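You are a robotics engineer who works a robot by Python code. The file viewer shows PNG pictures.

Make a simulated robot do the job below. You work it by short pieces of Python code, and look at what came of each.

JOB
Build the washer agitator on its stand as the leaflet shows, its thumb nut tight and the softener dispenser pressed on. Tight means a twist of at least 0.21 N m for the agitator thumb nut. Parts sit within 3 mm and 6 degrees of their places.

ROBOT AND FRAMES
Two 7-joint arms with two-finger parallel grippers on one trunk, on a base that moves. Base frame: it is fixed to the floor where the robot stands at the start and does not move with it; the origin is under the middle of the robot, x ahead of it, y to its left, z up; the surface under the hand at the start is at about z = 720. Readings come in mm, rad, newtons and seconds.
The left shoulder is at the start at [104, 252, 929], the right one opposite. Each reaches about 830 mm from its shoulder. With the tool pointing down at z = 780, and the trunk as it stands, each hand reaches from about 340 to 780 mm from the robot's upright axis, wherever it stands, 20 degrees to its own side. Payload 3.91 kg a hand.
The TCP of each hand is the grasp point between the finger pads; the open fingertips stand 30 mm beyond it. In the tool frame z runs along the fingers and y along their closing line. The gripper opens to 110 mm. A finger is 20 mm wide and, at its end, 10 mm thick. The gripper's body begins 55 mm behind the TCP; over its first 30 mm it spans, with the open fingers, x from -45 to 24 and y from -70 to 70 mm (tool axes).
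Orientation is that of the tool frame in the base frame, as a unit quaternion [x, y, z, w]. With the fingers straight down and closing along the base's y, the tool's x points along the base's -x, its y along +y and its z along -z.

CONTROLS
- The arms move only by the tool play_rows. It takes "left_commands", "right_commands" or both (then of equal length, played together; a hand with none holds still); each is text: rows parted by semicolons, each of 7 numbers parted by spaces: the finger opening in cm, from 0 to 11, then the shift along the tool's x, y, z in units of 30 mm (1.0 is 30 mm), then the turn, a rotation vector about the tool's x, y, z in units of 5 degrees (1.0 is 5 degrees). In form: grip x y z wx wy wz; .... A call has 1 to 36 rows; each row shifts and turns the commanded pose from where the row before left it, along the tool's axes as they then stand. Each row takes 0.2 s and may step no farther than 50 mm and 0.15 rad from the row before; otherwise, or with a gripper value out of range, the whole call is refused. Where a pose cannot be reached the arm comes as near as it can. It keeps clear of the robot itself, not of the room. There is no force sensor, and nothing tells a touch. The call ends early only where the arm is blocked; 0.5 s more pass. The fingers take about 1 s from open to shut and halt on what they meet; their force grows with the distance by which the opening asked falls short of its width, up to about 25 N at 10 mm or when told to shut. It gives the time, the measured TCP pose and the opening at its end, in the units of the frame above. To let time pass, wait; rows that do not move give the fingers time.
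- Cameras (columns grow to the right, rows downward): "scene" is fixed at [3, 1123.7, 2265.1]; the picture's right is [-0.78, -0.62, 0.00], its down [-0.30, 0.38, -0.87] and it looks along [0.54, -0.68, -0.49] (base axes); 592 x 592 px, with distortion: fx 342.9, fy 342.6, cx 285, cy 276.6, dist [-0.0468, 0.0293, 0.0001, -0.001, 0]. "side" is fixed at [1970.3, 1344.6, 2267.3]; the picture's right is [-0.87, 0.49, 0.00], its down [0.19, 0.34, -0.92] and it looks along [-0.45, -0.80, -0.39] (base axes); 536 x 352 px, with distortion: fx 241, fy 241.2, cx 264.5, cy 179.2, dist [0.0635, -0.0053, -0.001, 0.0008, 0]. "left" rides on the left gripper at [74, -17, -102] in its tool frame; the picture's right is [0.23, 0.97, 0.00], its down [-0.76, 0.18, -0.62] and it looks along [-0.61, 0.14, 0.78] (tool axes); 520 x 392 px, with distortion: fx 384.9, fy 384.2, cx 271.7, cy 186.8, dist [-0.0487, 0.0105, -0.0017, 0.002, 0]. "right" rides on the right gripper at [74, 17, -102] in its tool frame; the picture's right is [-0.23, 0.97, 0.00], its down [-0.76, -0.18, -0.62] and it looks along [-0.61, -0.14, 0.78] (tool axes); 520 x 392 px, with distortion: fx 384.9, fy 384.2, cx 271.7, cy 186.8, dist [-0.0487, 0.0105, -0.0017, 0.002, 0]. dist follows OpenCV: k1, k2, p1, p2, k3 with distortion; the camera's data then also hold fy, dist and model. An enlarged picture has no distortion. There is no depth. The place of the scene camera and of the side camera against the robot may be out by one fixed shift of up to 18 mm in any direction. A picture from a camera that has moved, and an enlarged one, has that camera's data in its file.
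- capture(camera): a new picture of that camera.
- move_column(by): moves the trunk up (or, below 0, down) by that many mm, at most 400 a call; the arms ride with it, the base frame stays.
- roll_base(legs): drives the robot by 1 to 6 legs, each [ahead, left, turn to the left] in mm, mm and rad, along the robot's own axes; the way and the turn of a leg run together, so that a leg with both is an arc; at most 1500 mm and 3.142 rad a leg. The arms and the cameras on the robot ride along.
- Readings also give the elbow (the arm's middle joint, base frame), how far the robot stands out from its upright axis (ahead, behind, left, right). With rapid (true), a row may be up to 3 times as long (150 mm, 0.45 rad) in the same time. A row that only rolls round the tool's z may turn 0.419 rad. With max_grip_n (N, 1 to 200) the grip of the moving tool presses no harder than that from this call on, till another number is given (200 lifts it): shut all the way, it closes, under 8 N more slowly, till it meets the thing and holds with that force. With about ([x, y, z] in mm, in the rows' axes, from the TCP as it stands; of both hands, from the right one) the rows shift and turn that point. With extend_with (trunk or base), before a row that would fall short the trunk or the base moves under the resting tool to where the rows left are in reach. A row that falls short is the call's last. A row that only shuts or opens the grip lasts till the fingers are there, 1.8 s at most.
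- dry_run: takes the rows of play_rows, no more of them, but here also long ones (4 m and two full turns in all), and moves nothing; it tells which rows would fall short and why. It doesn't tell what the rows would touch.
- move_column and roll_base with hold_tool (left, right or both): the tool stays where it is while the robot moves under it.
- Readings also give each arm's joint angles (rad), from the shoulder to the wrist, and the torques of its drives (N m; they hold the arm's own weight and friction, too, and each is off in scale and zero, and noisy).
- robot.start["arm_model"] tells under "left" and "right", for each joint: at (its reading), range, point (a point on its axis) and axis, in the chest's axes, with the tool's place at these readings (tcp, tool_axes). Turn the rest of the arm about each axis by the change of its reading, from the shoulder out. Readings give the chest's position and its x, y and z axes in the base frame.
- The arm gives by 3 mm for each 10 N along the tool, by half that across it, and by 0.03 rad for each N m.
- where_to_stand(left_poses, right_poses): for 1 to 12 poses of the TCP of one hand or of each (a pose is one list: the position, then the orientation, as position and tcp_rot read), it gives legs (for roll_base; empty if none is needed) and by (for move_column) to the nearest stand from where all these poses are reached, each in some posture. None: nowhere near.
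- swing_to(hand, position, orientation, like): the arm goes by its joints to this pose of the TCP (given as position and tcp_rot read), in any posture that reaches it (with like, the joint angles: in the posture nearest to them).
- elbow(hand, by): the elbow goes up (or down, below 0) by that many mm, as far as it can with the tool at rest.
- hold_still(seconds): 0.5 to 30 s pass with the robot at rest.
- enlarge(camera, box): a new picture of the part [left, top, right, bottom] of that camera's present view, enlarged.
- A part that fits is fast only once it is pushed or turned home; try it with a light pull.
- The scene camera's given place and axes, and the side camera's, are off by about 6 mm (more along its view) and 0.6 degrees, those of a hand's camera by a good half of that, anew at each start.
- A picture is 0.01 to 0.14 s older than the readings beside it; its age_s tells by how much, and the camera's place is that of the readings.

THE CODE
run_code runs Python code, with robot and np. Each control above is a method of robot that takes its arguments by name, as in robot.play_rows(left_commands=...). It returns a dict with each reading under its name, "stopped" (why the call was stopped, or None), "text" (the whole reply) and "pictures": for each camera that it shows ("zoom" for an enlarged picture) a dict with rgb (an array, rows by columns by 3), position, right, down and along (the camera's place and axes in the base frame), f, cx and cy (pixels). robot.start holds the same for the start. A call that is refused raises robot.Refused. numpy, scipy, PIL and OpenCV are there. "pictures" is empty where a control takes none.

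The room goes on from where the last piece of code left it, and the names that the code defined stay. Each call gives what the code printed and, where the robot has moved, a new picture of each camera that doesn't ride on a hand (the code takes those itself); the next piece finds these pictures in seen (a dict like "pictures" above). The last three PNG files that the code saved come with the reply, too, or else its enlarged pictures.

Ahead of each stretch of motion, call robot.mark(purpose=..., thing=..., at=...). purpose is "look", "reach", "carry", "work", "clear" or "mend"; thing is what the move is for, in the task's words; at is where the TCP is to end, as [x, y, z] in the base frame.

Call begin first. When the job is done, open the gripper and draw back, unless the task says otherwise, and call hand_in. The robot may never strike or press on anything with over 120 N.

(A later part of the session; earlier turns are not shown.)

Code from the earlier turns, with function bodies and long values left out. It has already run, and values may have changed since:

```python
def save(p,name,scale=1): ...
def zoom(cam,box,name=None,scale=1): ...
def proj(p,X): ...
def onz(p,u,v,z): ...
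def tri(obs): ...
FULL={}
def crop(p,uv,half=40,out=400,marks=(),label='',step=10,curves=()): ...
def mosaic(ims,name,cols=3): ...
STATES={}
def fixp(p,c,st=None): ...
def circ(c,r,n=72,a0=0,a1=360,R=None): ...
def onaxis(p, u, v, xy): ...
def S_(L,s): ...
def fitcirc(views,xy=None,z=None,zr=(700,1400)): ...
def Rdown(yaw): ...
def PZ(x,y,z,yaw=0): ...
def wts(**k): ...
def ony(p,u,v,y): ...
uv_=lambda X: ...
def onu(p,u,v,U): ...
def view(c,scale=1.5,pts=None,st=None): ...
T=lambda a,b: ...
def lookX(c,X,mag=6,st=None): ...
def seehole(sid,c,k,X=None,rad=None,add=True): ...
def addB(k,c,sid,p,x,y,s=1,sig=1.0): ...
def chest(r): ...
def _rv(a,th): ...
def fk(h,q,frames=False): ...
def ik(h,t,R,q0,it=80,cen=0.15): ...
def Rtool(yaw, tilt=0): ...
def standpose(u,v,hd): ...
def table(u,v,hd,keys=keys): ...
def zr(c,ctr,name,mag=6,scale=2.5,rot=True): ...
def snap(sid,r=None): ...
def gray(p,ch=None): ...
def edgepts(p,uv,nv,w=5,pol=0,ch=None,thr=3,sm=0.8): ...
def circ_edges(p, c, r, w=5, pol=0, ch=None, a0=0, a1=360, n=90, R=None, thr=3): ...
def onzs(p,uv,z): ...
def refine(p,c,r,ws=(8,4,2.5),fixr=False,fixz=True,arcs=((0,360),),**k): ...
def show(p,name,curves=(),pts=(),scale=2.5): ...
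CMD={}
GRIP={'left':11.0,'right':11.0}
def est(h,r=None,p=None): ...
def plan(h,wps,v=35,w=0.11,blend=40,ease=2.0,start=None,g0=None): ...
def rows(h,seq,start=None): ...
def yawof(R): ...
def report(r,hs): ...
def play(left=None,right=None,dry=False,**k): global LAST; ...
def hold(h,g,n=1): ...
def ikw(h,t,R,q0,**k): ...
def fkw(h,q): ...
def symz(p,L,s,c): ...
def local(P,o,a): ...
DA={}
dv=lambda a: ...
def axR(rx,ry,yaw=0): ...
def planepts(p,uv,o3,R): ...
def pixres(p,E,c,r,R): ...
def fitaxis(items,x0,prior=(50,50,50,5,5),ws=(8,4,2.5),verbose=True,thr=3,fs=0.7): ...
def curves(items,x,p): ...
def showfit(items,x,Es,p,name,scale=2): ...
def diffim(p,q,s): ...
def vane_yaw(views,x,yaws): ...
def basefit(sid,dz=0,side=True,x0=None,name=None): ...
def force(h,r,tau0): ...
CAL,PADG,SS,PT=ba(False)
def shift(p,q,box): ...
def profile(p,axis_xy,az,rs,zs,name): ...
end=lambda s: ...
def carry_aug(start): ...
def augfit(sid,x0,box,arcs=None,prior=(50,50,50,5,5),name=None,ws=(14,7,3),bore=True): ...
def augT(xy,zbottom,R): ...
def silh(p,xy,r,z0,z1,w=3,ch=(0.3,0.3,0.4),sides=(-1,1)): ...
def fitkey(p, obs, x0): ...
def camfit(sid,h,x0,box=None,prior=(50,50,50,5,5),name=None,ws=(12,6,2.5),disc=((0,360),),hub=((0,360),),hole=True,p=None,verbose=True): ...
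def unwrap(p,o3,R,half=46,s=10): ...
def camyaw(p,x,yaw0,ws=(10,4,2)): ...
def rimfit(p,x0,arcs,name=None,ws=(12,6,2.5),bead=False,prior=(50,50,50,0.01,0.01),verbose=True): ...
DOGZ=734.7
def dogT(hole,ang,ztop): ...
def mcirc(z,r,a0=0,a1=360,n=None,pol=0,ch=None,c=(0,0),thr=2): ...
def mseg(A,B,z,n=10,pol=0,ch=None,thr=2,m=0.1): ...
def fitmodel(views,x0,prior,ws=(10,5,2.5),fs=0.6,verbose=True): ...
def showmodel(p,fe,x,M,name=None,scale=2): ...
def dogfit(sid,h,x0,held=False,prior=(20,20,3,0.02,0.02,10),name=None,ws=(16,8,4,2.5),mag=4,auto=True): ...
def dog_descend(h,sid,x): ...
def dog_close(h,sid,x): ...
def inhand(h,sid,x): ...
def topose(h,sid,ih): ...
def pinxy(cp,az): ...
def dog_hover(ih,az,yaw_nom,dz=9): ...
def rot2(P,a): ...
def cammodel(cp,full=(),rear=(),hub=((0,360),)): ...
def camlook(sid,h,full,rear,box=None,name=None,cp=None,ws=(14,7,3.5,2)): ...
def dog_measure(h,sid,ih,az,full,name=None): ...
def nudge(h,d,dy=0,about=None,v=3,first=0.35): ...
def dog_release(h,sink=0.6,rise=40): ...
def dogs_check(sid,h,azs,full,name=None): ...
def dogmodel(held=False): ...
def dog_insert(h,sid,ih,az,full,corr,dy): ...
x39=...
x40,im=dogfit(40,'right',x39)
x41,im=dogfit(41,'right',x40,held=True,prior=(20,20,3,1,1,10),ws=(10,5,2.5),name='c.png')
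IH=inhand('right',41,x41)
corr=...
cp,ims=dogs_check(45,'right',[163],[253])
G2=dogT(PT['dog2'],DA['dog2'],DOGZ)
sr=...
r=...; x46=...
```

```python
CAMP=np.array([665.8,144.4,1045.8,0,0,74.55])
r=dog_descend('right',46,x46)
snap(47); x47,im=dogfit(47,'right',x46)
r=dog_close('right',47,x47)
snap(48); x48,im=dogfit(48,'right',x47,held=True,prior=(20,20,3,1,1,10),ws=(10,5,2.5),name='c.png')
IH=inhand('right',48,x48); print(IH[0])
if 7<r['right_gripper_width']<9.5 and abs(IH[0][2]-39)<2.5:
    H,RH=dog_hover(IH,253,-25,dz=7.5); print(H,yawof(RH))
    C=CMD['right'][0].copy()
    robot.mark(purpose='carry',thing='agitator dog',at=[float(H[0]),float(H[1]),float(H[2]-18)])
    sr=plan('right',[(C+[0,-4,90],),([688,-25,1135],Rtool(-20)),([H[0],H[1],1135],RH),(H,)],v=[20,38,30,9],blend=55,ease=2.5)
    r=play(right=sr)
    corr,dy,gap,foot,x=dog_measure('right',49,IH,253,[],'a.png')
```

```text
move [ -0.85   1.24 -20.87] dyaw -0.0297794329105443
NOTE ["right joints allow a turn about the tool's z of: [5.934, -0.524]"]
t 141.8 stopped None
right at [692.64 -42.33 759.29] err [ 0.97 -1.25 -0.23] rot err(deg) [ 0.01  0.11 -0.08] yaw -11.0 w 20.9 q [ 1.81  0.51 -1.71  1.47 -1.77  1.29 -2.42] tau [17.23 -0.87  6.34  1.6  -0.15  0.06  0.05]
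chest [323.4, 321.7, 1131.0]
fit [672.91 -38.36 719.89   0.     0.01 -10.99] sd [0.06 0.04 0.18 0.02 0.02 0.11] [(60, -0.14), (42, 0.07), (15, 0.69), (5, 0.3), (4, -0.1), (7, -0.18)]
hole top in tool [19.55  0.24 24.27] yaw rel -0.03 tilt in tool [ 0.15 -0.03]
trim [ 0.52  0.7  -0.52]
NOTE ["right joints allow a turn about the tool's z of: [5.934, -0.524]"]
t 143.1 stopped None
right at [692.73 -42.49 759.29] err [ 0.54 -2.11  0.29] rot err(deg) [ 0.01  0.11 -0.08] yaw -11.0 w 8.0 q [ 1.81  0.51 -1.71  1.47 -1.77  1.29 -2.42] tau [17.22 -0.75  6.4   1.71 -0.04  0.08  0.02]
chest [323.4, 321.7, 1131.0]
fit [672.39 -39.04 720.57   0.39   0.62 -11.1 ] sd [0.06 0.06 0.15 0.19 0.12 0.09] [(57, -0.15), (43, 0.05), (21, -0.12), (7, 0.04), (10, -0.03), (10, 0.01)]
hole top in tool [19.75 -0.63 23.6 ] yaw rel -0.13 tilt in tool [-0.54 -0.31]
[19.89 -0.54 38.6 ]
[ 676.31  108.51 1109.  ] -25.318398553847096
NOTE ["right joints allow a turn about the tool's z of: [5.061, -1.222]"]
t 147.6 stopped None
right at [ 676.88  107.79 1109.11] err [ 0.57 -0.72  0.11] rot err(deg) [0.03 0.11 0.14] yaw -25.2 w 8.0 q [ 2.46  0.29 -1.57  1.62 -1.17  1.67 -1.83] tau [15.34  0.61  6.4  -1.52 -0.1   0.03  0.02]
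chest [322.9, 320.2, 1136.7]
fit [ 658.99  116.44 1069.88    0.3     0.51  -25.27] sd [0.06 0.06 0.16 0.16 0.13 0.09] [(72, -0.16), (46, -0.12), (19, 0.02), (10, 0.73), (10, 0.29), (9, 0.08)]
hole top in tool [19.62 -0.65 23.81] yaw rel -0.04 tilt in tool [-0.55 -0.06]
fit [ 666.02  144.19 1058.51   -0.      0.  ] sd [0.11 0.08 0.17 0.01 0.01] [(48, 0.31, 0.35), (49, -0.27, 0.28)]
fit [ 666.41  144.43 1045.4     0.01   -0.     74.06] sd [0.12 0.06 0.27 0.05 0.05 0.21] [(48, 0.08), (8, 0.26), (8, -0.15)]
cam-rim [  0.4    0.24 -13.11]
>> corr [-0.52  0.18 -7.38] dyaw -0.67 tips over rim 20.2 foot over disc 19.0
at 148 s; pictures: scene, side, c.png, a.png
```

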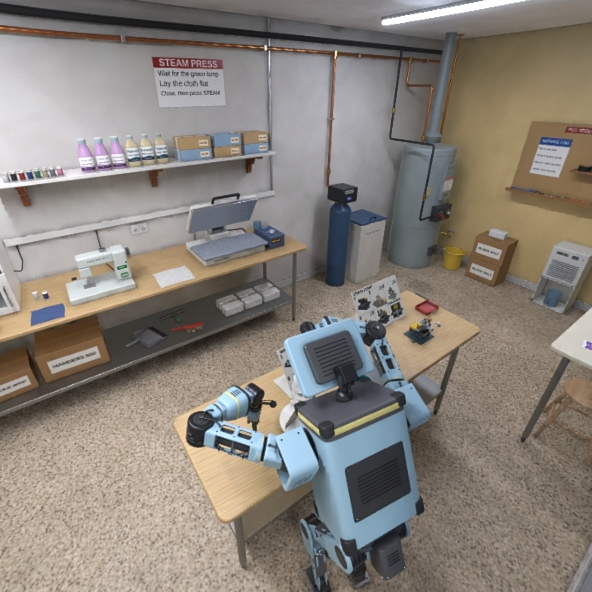

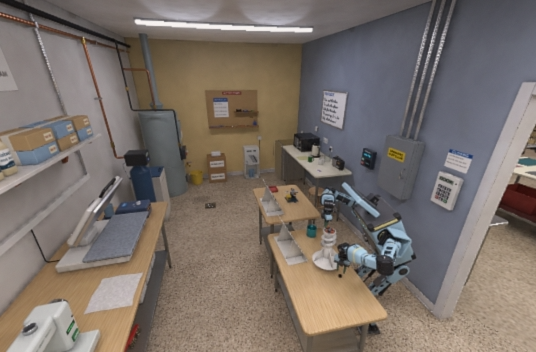

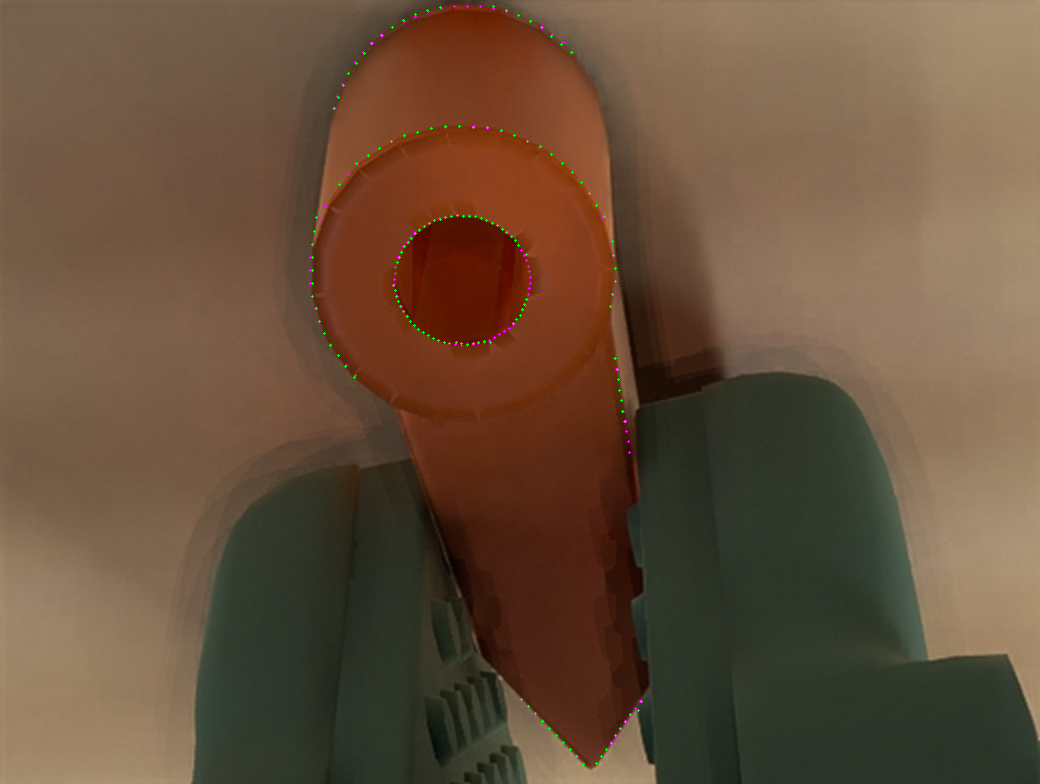

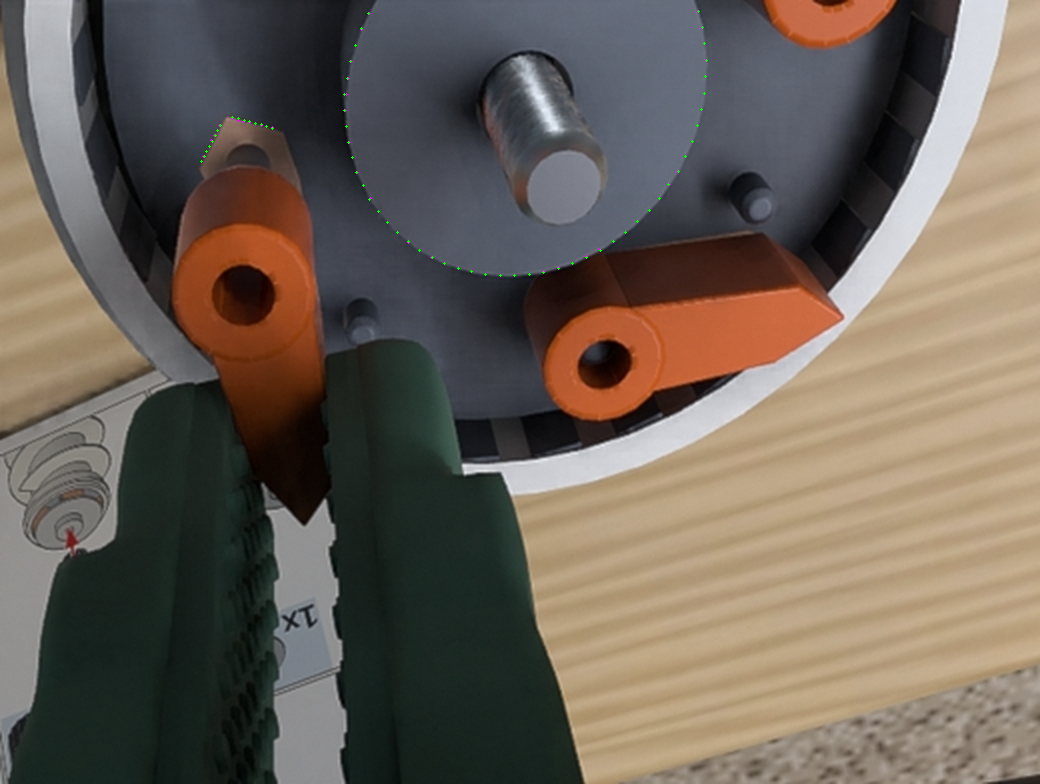

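```python
cp,ims=dogs_check(49,'right',[-17],[]); ims[0].save('c.png')
out=dog_insert('right',50,IH,253,[],corr,0)
```

```text
fit [ 666.02  144.19 1058.52   -0.      0.  ] sd [0.11 0.08 0.17 0.01 0.01] [(47, 0.29, 0.34), (49, -0.27, 0.27)]
fit [ 666.38  144.43 1045.49    0.     -0.     74.55] sd [0.13 0.06 0.28 0.05 0.05 2.  ] [(48, 0.04)]
cam-rim [  0.36   0.24 -13.03]
fit [ 695.31  136.35 1050.21   -0.29    0.35   67.03] sd [0.22 0.07 0.44 0.17 0.21 0.4 ] [(72, -0.05), (43, -0.21), (16, 0.54), (2, 0.1)]
hole top in tool [-4.65 32.97 43.46] yaw rel 92.27 tilt in tool [-0.15  0.41]
== dog -17 off [ 1.05 -0.37 -0.77] yaw err 2.5
NOTE ["right joints allow a turn about the tool's z of: [5.061, -1.222]"]
t 148.5 stopped None
right at [ 676.14  108.   1104.59] err [ 0.35 -0.69  0.37] rot err(deg) [0.03 0.11 0.14] yaw -25.2 w 8.0 q [ 2.46  0.3  -1.57  1.63 -1.18  1.66 -1.82] tau [15.16  0.7   6.63 -1.59 -0.08  0.    0.  ]
chest [323.0, 320.3, 1136.7]
fit [ 657.96  116.36 1065.47    0.26    0.45  -25.21] sd [0.06 0.07 0.16 0.17 0.13 0.09] [(72, -0.16), (47, -0.21), (18, 0.0), (10, 0.76), (10, 0.27), (9, 0.12)]
hole top in tool [19.59 -0.67 23.88] yaw rel -0.0 tilt in tool [-0.53  0.01]
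fit [ 665.64  144.29 1058.97    0.      0.  ] sd [0.11 0.07 0.15 0.01 0.01] [(46, 0.29, 0.31), (45, -0.27, 0.27)]
fit [ 665.98  144.52 1045.93    0.01   -0.     74.1 ] sd [0.12 0.05 0.25 0.05 0.05 0.21] [(50, 0.09), (8, 0.25), (8, -0.36)]
cam-rim [  0.35   0.23 -13.04]
>> corr [ 0.1   0.35 -2.44] dyaw -0.68 tips over rim 15.4 foot over disc 14.0
NOTE ["right joints allow a turn about the tool's z of: [5.061, -1.222]"]
t 150.1 stopped None
right at [ 676.52  107.18 1091.75] err [ 0.62 -1.87  1.56] rot err(deg) [0.05 0.22 0.14] yaw -25.2 w 8.0 q [ 2.44  0.3  -1.58  1.65 -1.2   1.64 -1.81] tau [15.87  0.74  6.63 -1.7  -0.1   0.04 -0.03]
chest [322.9, 320.3, 1136.7]
fit [ 658.21  116.01 1052.18    0.29    0.42  -25.08] sd [0.06 0.06 0.16 0.17 0.12 0.09] [(72, -0.17), (47, -0.29), (19, 0.06), (9, 0.66), (10, 0.27), (10, 0.14)]
hole top in tool [19.56 -0.69 23.93] yaw rel 0.04 tilt in tool [-0.54 -0.09]
fit [ 665.47  144.46 1058.96    0.      0.  ] sd [0.1  0.07 0.13 0.01 0.01] [(51, 0.27, 0.29), (47, -0.29, 0.29)]
fit [ 665.72  144.43 1046.05    0.     -0.     71.61] sd [0.1  0.05 0.2  0.05 0.05 0.28] [(55, 0.02), (6, 0.18), (2, -0.21)]
cam-rim [  0.24  -0.03 -12.92]
>> corr [-1.61  0.98 10.97] dyaw -3.31 tips over rim 2.2 foot over disc 0.6
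at 150 s; pictures: scene, side, c.png, a.png, b.png
```

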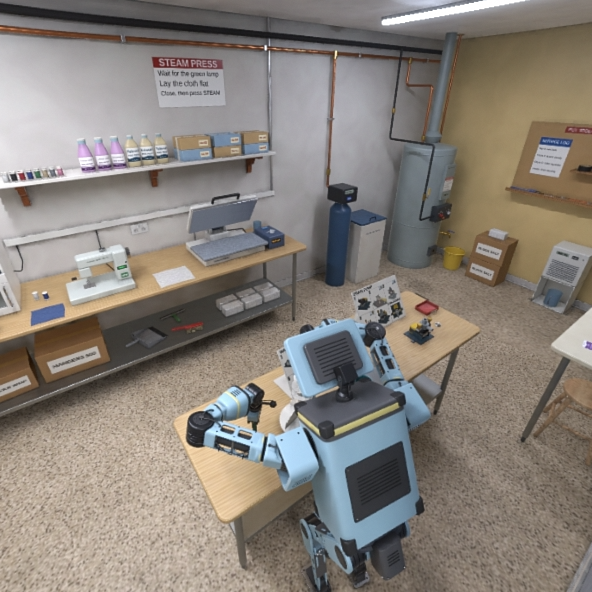

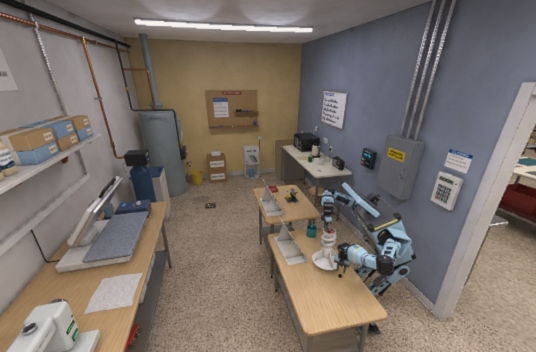

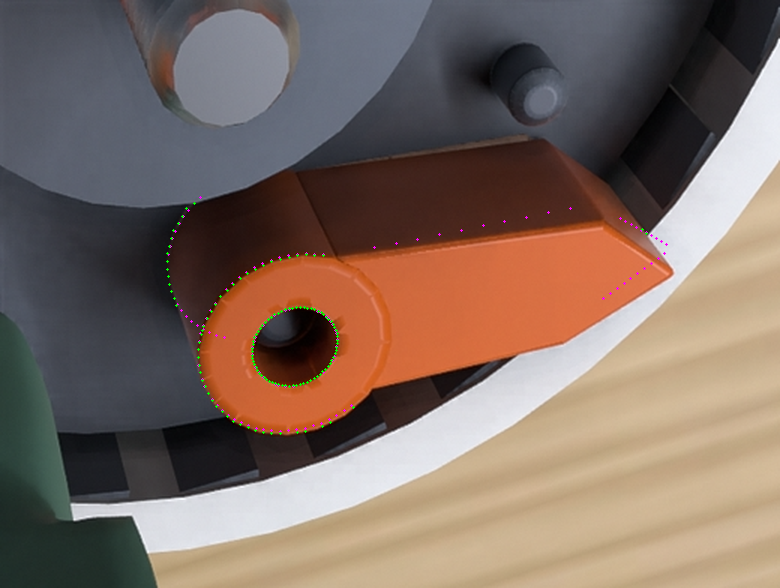

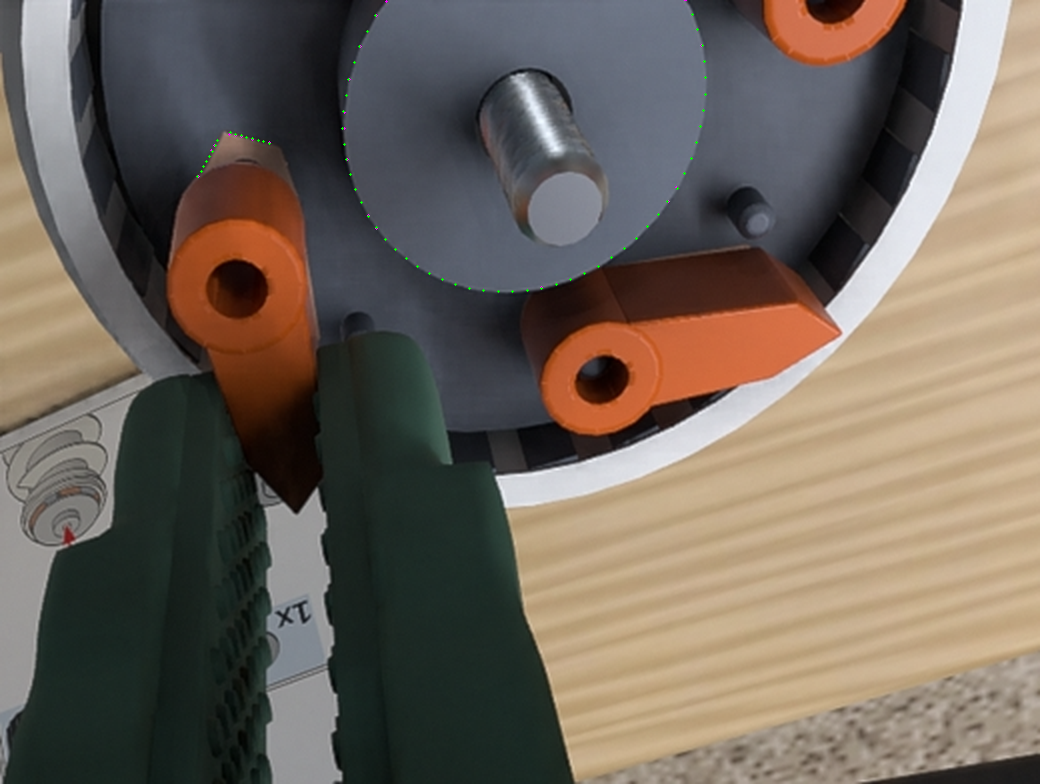

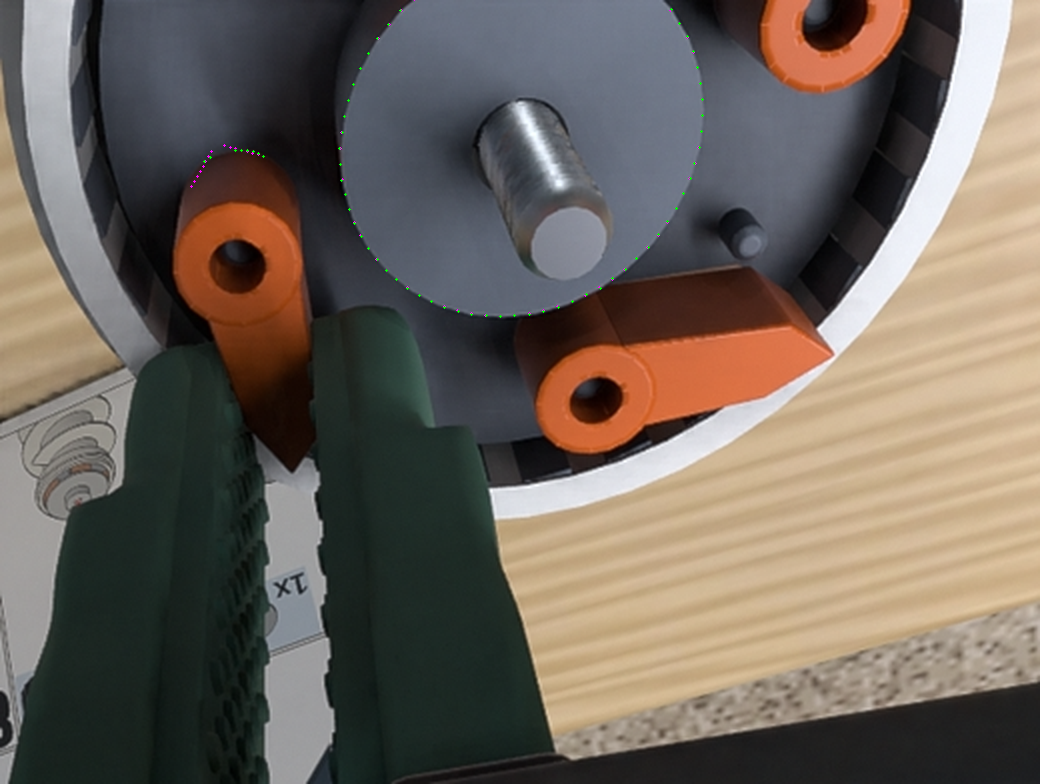

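```python
import inspect
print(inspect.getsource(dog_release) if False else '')
r=dog_release('right',0.4,44)
snap(52)
print(CMD['right'][0], yawof(CMD['right'][1]), GRIP)
save(STATES[52,'right'] if False else robot.capture(camera='right')['pictures']['right'],'r52.png',2)
```

```text
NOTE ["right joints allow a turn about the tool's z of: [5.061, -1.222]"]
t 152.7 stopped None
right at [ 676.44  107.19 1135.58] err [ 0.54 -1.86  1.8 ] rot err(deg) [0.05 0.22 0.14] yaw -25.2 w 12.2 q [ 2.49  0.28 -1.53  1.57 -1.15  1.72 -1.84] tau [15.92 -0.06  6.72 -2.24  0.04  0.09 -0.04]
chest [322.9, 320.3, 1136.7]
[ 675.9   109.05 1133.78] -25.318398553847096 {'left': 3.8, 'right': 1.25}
at 153 s; pictures: scene, side, r52.png
```

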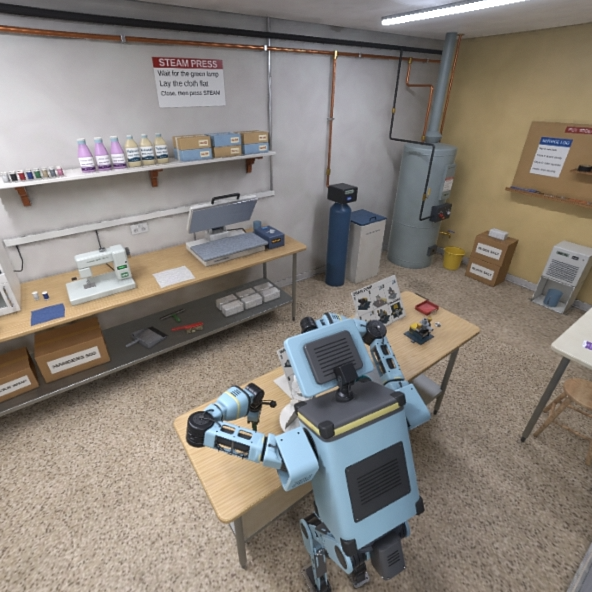

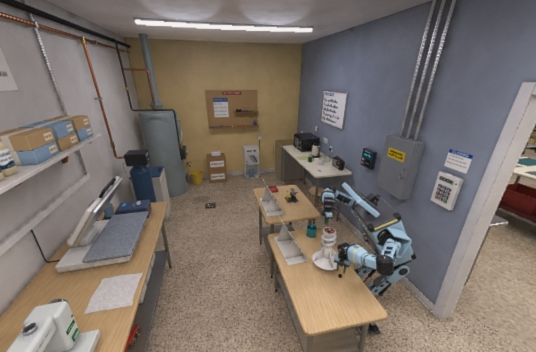

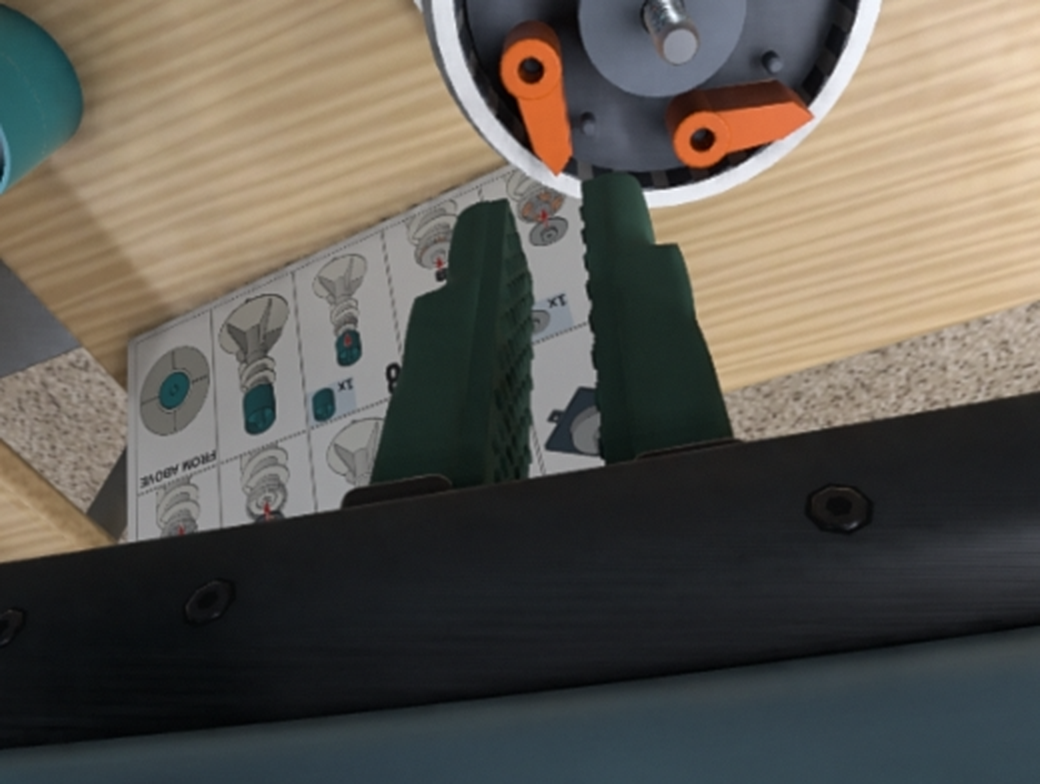

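```python
print(CAMP)
try:
    dogs_check(52,'right',[253,163],[])
except Exception as e:
    import traceback; traceback.print_exc()
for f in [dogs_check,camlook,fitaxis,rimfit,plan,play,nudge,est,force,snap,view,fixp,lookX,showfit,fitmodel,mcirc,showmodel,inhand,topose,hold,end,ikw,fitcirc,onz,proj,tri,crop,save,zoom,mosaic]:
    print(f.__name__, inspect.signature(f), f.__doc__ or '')
```

```text
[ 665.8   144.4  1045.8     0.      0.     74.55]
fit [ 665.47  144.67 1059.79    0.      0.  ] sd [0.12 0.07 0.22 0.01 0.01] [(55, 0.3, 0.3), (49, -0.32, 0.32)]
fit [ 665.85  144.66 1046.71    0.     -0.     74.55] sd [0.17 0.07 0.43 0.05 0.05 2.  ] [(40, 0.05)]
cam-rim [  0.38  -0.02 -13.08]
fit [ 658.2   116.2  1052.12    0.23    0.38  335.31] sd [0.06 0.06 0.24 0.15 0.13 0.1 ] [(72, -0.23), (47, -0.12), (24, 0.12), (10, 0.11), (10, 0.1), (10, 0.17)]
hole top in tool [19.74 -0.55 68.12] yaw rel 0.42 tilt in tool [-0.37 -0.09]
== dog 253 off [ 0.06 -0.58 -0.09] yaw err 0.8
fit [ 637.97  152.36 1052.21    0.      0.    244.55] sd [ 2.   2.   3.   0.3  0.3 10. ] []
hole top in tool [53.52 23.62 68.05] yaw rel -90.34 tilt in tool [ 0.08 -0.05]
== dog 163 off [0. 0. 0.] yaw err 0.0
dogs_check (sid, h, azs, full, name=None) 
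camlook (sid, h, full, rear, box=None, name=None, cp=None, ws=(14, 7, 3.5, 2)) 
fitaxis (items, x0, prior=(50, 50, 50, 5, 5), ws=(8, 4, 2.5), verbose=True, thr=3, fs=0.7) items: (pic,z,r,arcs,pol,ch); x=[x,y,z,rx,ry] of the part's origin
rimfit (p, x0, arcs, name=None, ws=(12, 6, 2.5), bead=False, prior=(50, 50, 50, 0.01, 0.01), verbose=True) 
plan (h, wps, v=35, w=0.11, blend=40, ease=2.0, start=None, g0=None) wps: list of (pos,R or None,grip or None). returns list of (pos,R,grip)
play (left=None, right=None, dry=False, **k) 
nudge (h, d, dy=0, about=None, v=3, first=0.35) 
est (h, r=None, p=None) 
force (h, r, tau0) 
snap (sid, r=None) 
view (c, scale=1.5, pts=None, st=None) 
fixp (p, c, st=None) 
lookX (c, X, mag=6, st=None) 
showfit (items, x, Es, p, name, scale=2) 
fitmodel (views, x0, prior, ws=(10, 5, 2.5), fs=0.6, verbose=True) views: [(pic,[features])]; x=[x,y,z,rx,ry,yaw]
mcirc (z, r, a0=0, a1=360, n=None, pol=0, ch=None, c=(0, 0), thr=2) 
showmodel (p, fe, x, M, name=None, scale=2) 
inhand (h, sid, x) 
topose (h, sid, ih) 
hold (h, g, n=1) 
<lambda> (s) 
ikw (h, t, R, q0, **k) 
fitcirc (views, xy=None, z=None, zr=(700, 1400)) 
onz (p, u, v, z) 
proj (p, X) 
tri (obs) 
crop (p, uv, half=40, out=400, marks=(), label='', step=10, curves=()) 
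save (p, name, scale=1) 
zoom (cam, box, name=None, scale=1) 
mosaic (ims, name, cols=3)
at 153 s; pictures: 525_zoom.png, 526_zoom.png, 527_zoom.png
```

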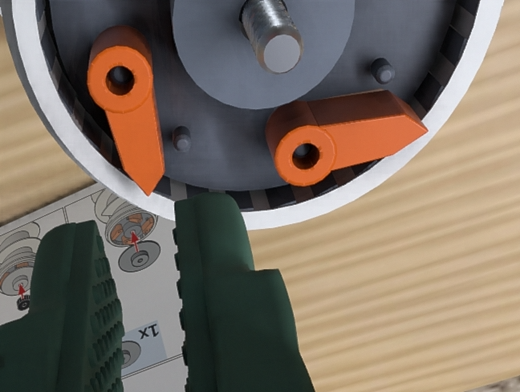

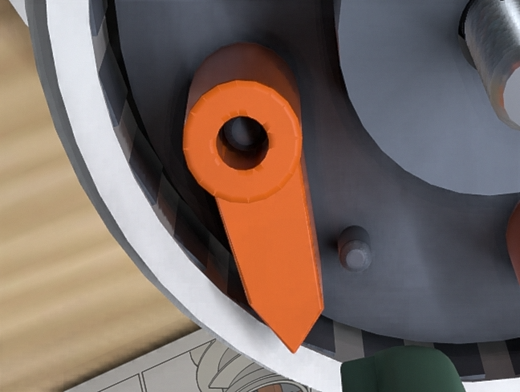

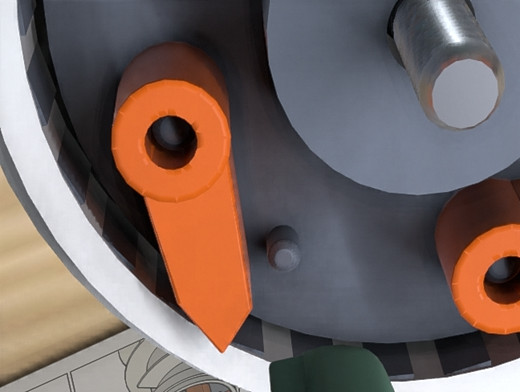

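```python
c=PT['cap']; print(c)
R=Rtool(-25.3)
tgt=np.array([c[0],c[1],787.0])
seq=plan('right',[(np.array([590,20,1134.]),R,2.5),(np.array([510,-40,960.]),R,4.2),(tgt,R,4.2)],v=40,blend=70)
print(len(seq))
play(right=seq,dry=True)
```

```text
[501.7  -45.9  732.56]
15
15 rows: every row is in reach
at 153 s; pictures: scene, side
```

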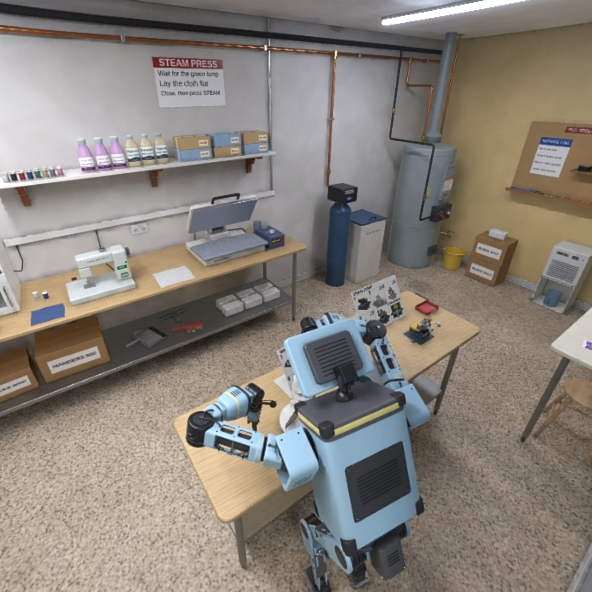

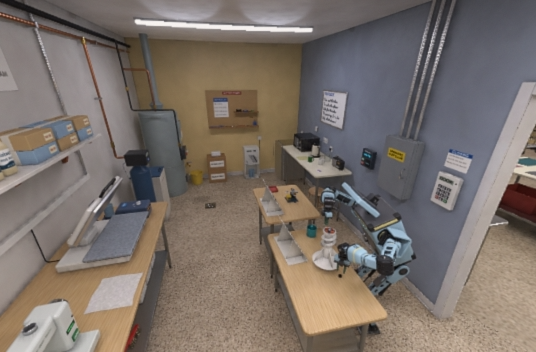

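```python
robot.mark(purpose='reach',thing='cap',at=[float(c[0]),float(c[1]),755.0])
r=play(right=seq)
snap(53)
p=view('right',2,pts=[c])
```

```text
NOTE ["right joints allow a turn about the tool's z of: [5.061, -1.222]"]
t 156.1 stopped None
right at [502.23 -46.48 787.06] err [ 0.53 -0.57  0.06] rot err(deg) [0.14 0.09 0.12] yaw -25.2 w 42.3 q [ 1.94  1.   -1.93  2.21 -1.92  1.24 -1.89] tau [10.37  0.46  5.11  3.05 -0.13 -0.08  0.08]
chest [324.1, 321.8, 1130.4]
Traceback (most recent call last):
  File "code91", line 4, in <module>
    p=view('right',2,pts=[c])
  File "code20", line 6, in view
    for k,X in (pts or {}).items():
               ^^^^^^^^^^^^^^^^^
AttributeError: 'list' object has no attribute 'items'
at 156 s; pictures: scene, side
```

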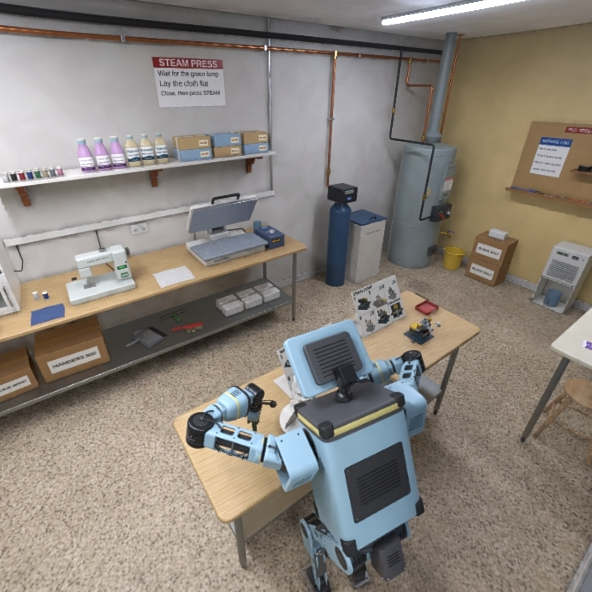

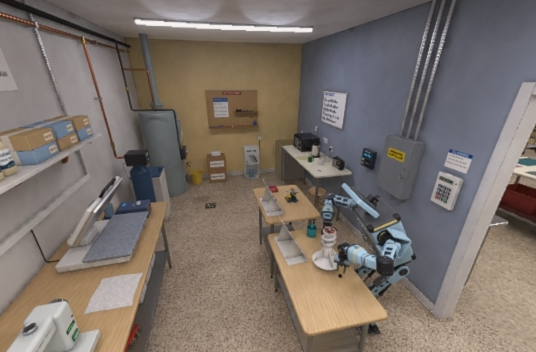

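```python
p=view('right',2,pts={'cap':c})
pz=lookX('right',c,3,53)
save(pz,'capz.png',2)
```

```text
Traceback (most recent call last):
  File "code92", line 2, in <module>
    pz=lookX('right',c,3,53)
  File "code21", line 6, in lookX
    pf=fixp(FULL[c],c,st); H,W=pf['rgb'].shape[:2]; u,v=proj(pf,X)[0]
  File "code14", line 6, in fixp
    t,R=st if st is not None else tool_from_pic(c,p)
    ^^^
TypeError: cannot unpack non-iterable int object
at 156 s; pictures: none, as the robot has not moved
```

```python
import dis
p=view('right',2,pts={'cap':c})
pz=lookX('right',c,3,STATES[53,'right'])
save(pz,'capz.png',2)
print(type(p), pz.keys())
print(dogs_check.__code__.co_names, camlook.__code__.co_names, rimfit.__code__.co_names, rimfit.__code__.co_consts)
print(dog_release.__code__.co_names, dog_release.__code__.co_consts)
```

```text
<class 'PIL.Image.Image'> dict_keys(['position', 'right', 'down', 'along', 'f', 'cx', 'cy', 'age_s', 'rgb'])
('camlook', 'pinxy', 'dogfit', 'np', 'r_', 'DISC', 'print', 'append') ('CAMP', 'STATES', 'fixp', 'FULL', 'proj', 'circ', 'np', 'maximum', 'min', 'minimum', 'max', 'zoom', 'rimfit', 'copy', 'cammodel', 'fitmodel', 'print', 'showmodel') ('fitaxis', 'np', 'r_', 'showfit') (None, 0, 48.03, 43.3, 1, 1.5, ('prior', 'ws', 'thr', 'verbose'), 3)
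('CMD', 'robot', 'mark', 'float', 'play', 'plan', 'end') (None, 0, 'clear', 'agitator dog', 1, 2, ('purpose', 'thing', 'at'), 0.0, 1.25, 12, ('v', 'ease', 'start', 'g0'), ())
at 156 s; pictures: capz.png
```

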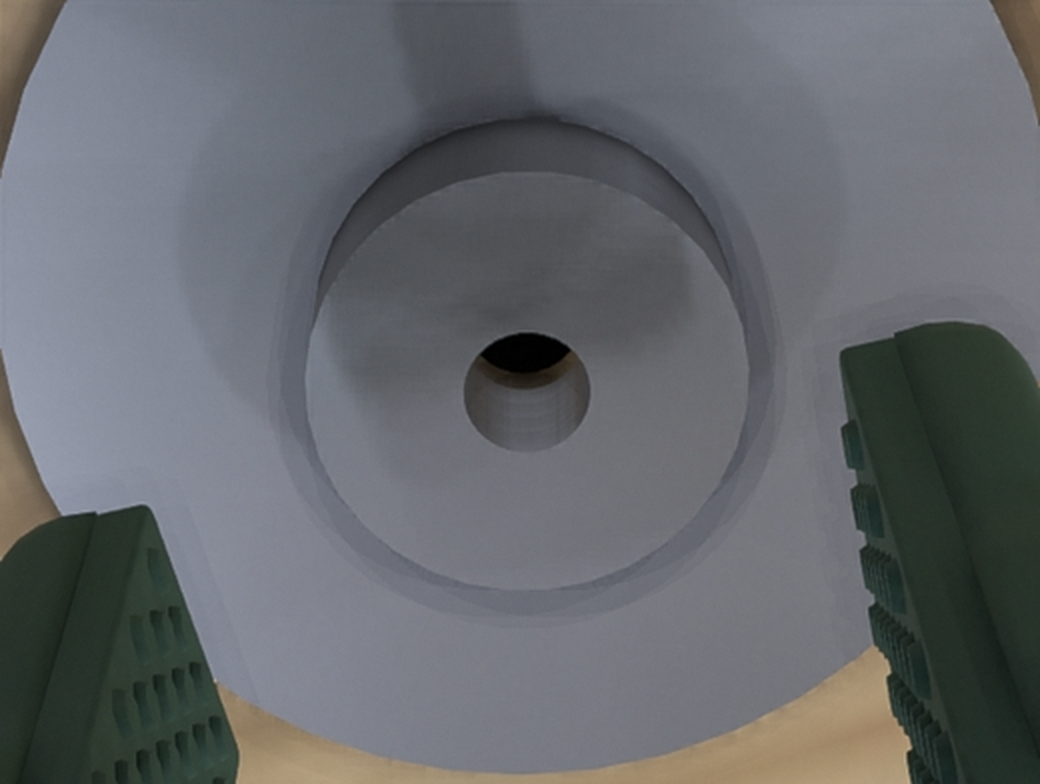

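```python
pw=lookX('right',c+np.array([0,0,-5]),2.3,STATES[53,'right'])
save(pw,'capw.png',2)
# manual points (2x picture) on hub top edge, hole, hub base
def fitc_pts(p,uv,z):
    P=np.array([onz(p,u/2,v/2,z) for u,v in uv])[:,:2]
    A=np.c_[2*P,np.ones(len(P))]; s=np.linalg.lstsq(A,(P**2).sum(1),rcond=None)[0]
    r=np.sqrt(s[2]+s[0]**2+s[1]**2)
    return s[:2],r,np.abs(np.linalg.norm(P-s[:2],axis=1)-r).max()
print('hub top',fitc_pts(pz,[(527,172),(305,380),(749,380),(527,589),(640,205),(400,213)],732.7))
print('hole',fitc_pts(pz,[(527,333),(464,392),(590,392),(527,451)],732.7))
for z in (723,724,725,726):
    print(z,'hub base',fitc_pts(pz,[(527,118),(410,152),(650,155),(330,245),(722,250)],z))
    print(z,'disc',fitc_pts(pz,[(527,773),(220,682),(870,650),(2,300),(66,2),(992,2)],z))
```

```text
hub top (array([501.89, -45.53]), np.float64(15.947747927534317), np.float64(0.19056423919975707))
hole (array([501.84, -45.44]), np.float64(4.545025886485863), np.float64(0.014106005975462743))
723 hub base (array([501.31, -45.05]), np.float64(15.823793551009054), np.float64(0.06571632100228797))
723 disc (array([501.57, -44.89]), np.float64(39.76691902281741), np.float64(0.2785816327389412))
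724 hub base (array([500.97, -44.81]), np.float64(15.727821518135013), np.float64(0.06531774851002758))
724 disc (array([501.23, -44.65]), np.float64(39.525730836950636), np.float64(0.2768920223890987))
725 hub base (array([500.63, -44.57]), np.float64(15.631849485252944), np.float64(0.06491917601660191))
725 disc (array([500.89, -44.41]), np.float64(39.284542651082766), np.float64(0.27520241203945517))
726 hub base (array([500.29, -44.33]), np.float64(15.535877452376193), np.float64(0.06452060352353861))
726 disc (array([500.55, -44.16]), np.float64(39.043354465219295), np.float64(0.2735128016964623))
at 156 s; pictures: capw.png
```

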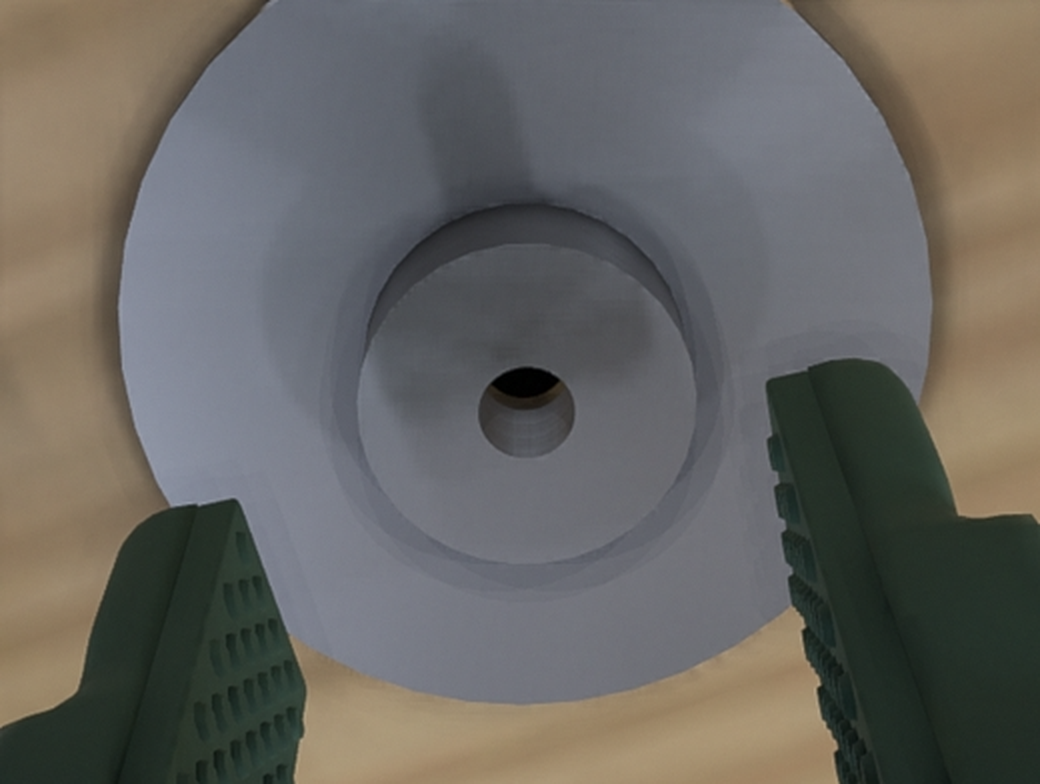

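```python
CAPM=lambda p,top=True:[(p,13,15.97,[(0,360)],0,None),(p,13,4.55,[(0,360)],0,None),(p,3,40,[(0,360)],0,None)]
t53,R53=STATES[53,'right']; print(t53, CMD['right'][0])
cap0=np.array([501.87,-45.5,732.7])
d=np.r_[cap0[:2]-t53[:2], 754.5-t53[2]]; print(d)
g=CMD['right'][0]+d
robot.mark(purpose='reach',thing='cap',at=[float(v) for v in g])
s1=plan('right',[(g,None,4.2)],v=14)
s2=[(g,CMD['right'][1],0.0)]*4
print(len(s1))
r=play(right=s1+s2)
snap(54)
pw=lookX('right',cap0+np.array([0,0,-5]),2,STATES[54,'right'])
save(pw,'capw.png',2)
```

```text
[501.88 -46.7  786.73] [501.7 -45.9 787. ]
[ -0.01   1.2  -32.23]
5
NOTE ["right joints allow a turn about the tool's z of: [5.061, -1.222]"]
t 158.5 stopped None
right at [501.69 -46.78 754.82] err [ 0.   -2.07  0.05] rot err(deg) [0.14 0.09 0.12] yaw -25.2 w 31.1 q [ 1.86  0.96 -1.97  2.15 -1.99  1.18 -1.88] tau [10.96  0.15  5.08  3.26  0.02  0.    0.03]
chest [323.7, 320.5, 1134.1]
at 159 s; pictures: scene, side, capw.png
```

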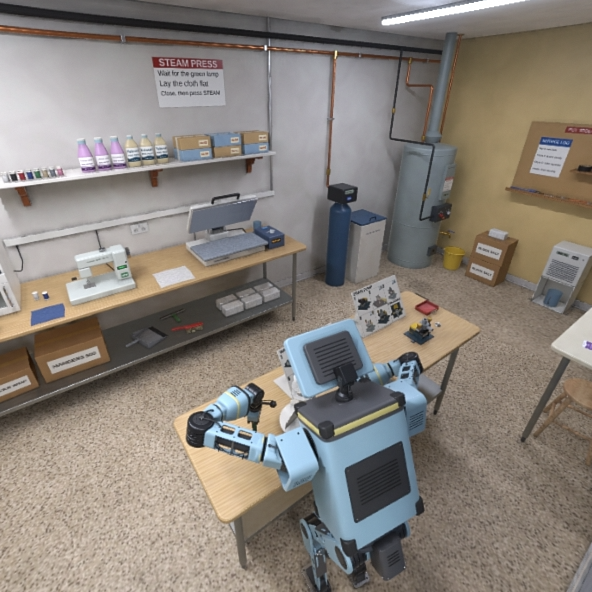

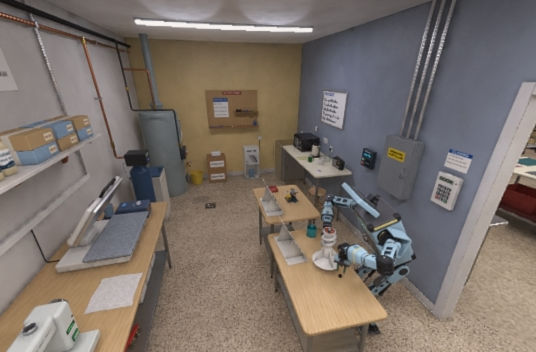

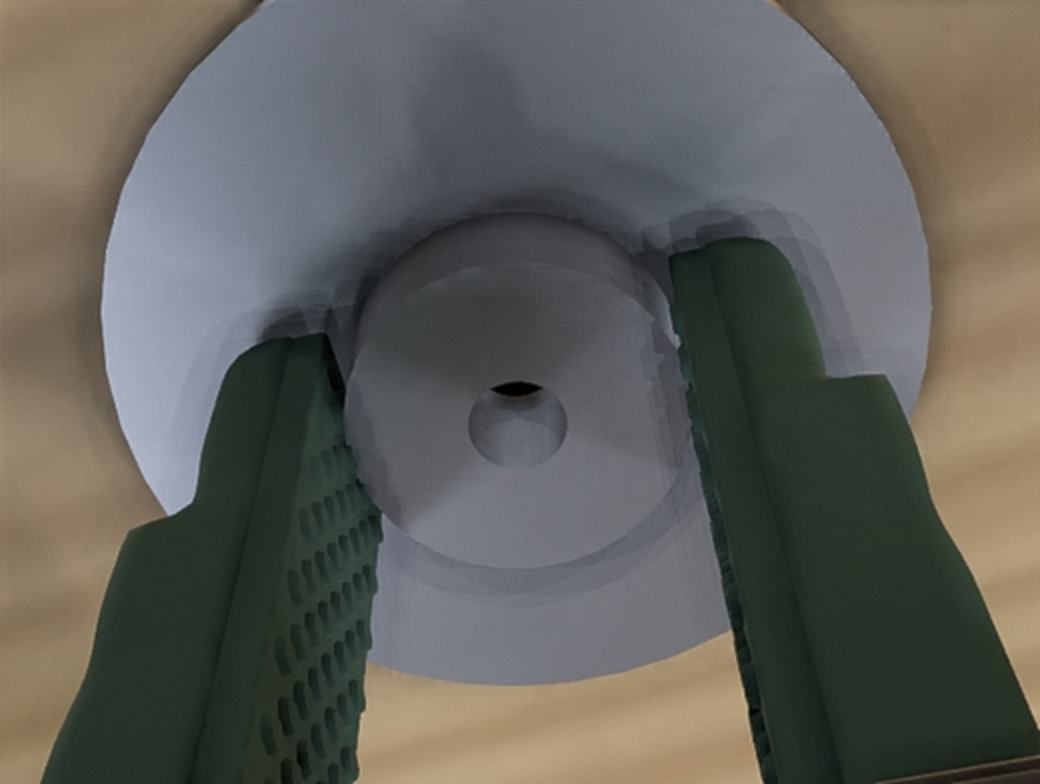

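```python
def capfit(p,x0,name='capf.png',discarcs=[(0,360)],ws=(10,5,2.5),prior=(5,5,5,2,2)):
    items=[(p,13,15.97,[(-70,20),(110,200)],0,None),(p,13,4.55,[(0,360)],0,None),(p,2.8,39.9,discarcs,0,None)]
    out=fitaxis(items,x0,prior=prior,ws=ws,thr=2)
    return items,out
items,out=capfit(pw,np.r_[cap0[:2],719.7,0,0],discarcs=[(-50,0),(60,110),(210,250)])
print(type(out),len(out))
x,Es=out[0],out[1]
showfit(items,x,Es,pw,'capf.png')
print(STATES[54,'right'][0])
```

```text
fit [501.47 -45.73 720.61   0.51   0.32] sd [0.08 0.08 0.16 0.21 0.19] [(48, -0.37, 0.38), (115, -0.23, 0.23), (43, 0.41, 0.48)]
<class 'tuple'> 2
[501.7  -45.9  755.19]
at 159 s; pictures: capf.png
```

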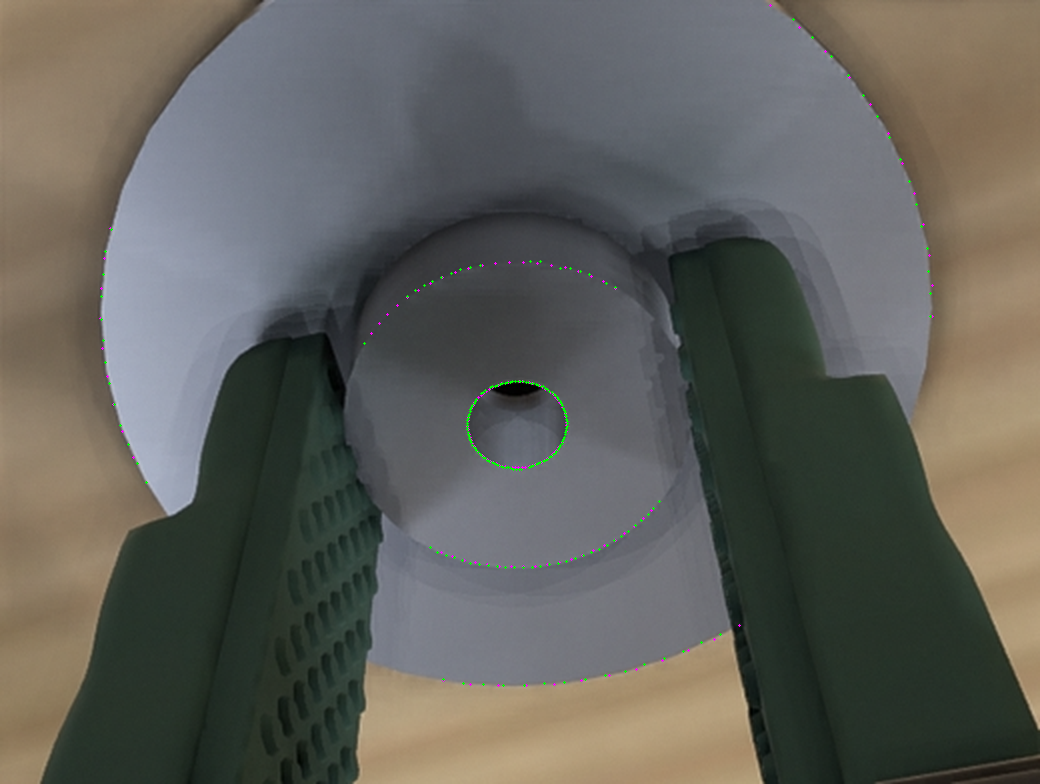

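```python
R=CMD['right'][1]; g0=CMD['right'][0]
hov=np.array([666.3,144.4,1134.0])
seq=plan('right',[(g0+[0,0,70],R,0),(np.array([510,-40,960.]),R,0),(np.array([565,35,1142.]),R,0),(np.array([640,115,1142.]),R,0),(hov,R,0)],v=[25,40,40,35,20],blend=50)
for s in seq: print(np.round(s[0],0), round(np.hypot(s[0][0]-665.8,s[0][1]-144.3)))
play(right=seq,dry=True)
```

```text
[502. -45. 761.] 250
[502. -45. 779.] 250
[502. -45. 802.] 250
[502. -44. 827.] 250
[504. -43. 865.] 248
[506. -42. 903.] 245
[510. -39. 940.] 241
[516. -31. 977.] 231
[ 526.  -19. 1011.] 215
[ 536.   -5. 1045.] 198
[ 546.    9. 1079.] 181
[ 557.   24. 1112.] 162
[ 575.   45. 1135.] 134
[ 597.   69. 1142.] 102
[ 620.   94. 1142.] 68
[ 641.  117. 1141.] 37
[ 654.  131. 1138.] 18
[ 663.  141. 1135.] 4
[ 666.  144. 1134.] 1
19 rows: every row is in reach
at 159 s; pictures: scene, side
```

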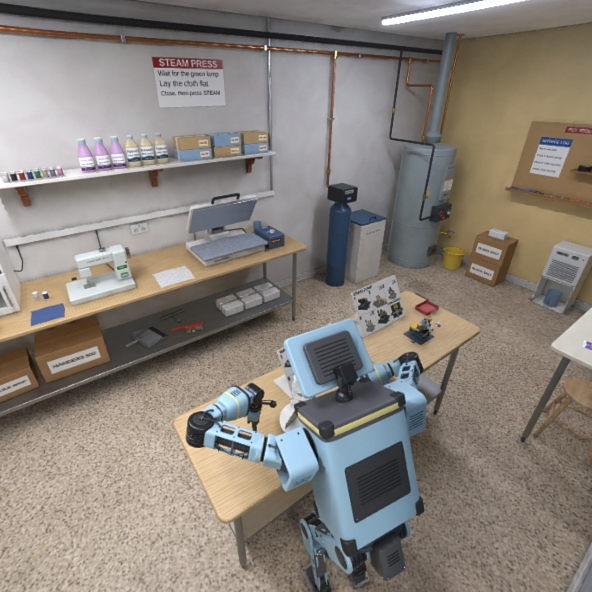

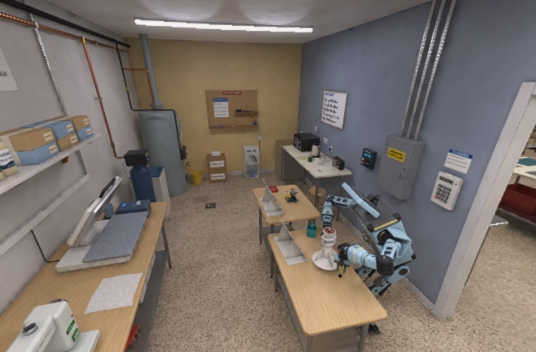

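```python
robot.mark(purpose='carry',thing='cap',at=[666.3,144.4,1103.0])
r=play(right=seq)
snap(55)
pf=fixp(FULL['right'],'right',STATES[55,'right'])
save(pf,'r55.png',2)
t55=STATES[55,'right'][0]; print(t55)
pw=lookX('right',np.array([655,150,1085.]),1.5,STATES[55,'right'])
save(pw,'capw.png',2)
```

```text
NOTE ["right joints allow a turn about the tool's z of: [5.061, -1.222]"]
t 162.6 stopped None
right at [ 668.02  142.56 1134.44] err [ 1.72 -1.84  0.44] rot err(deg) [0.16 0.2  0.12] yaw -25.2 w 31.1 q [ 2.53  0.23 -1.54  1.6  -1.1   1.68 -1.77] tau [14.99  1.57  6.7  -2.32 -0.06 -0.08  0.1 ]
chest [323.8, 320.6, 1134.3]
[ 668.08  143.4  1134.24]
at 163 s; pictures: scene, side, r55.png, capw.png
```

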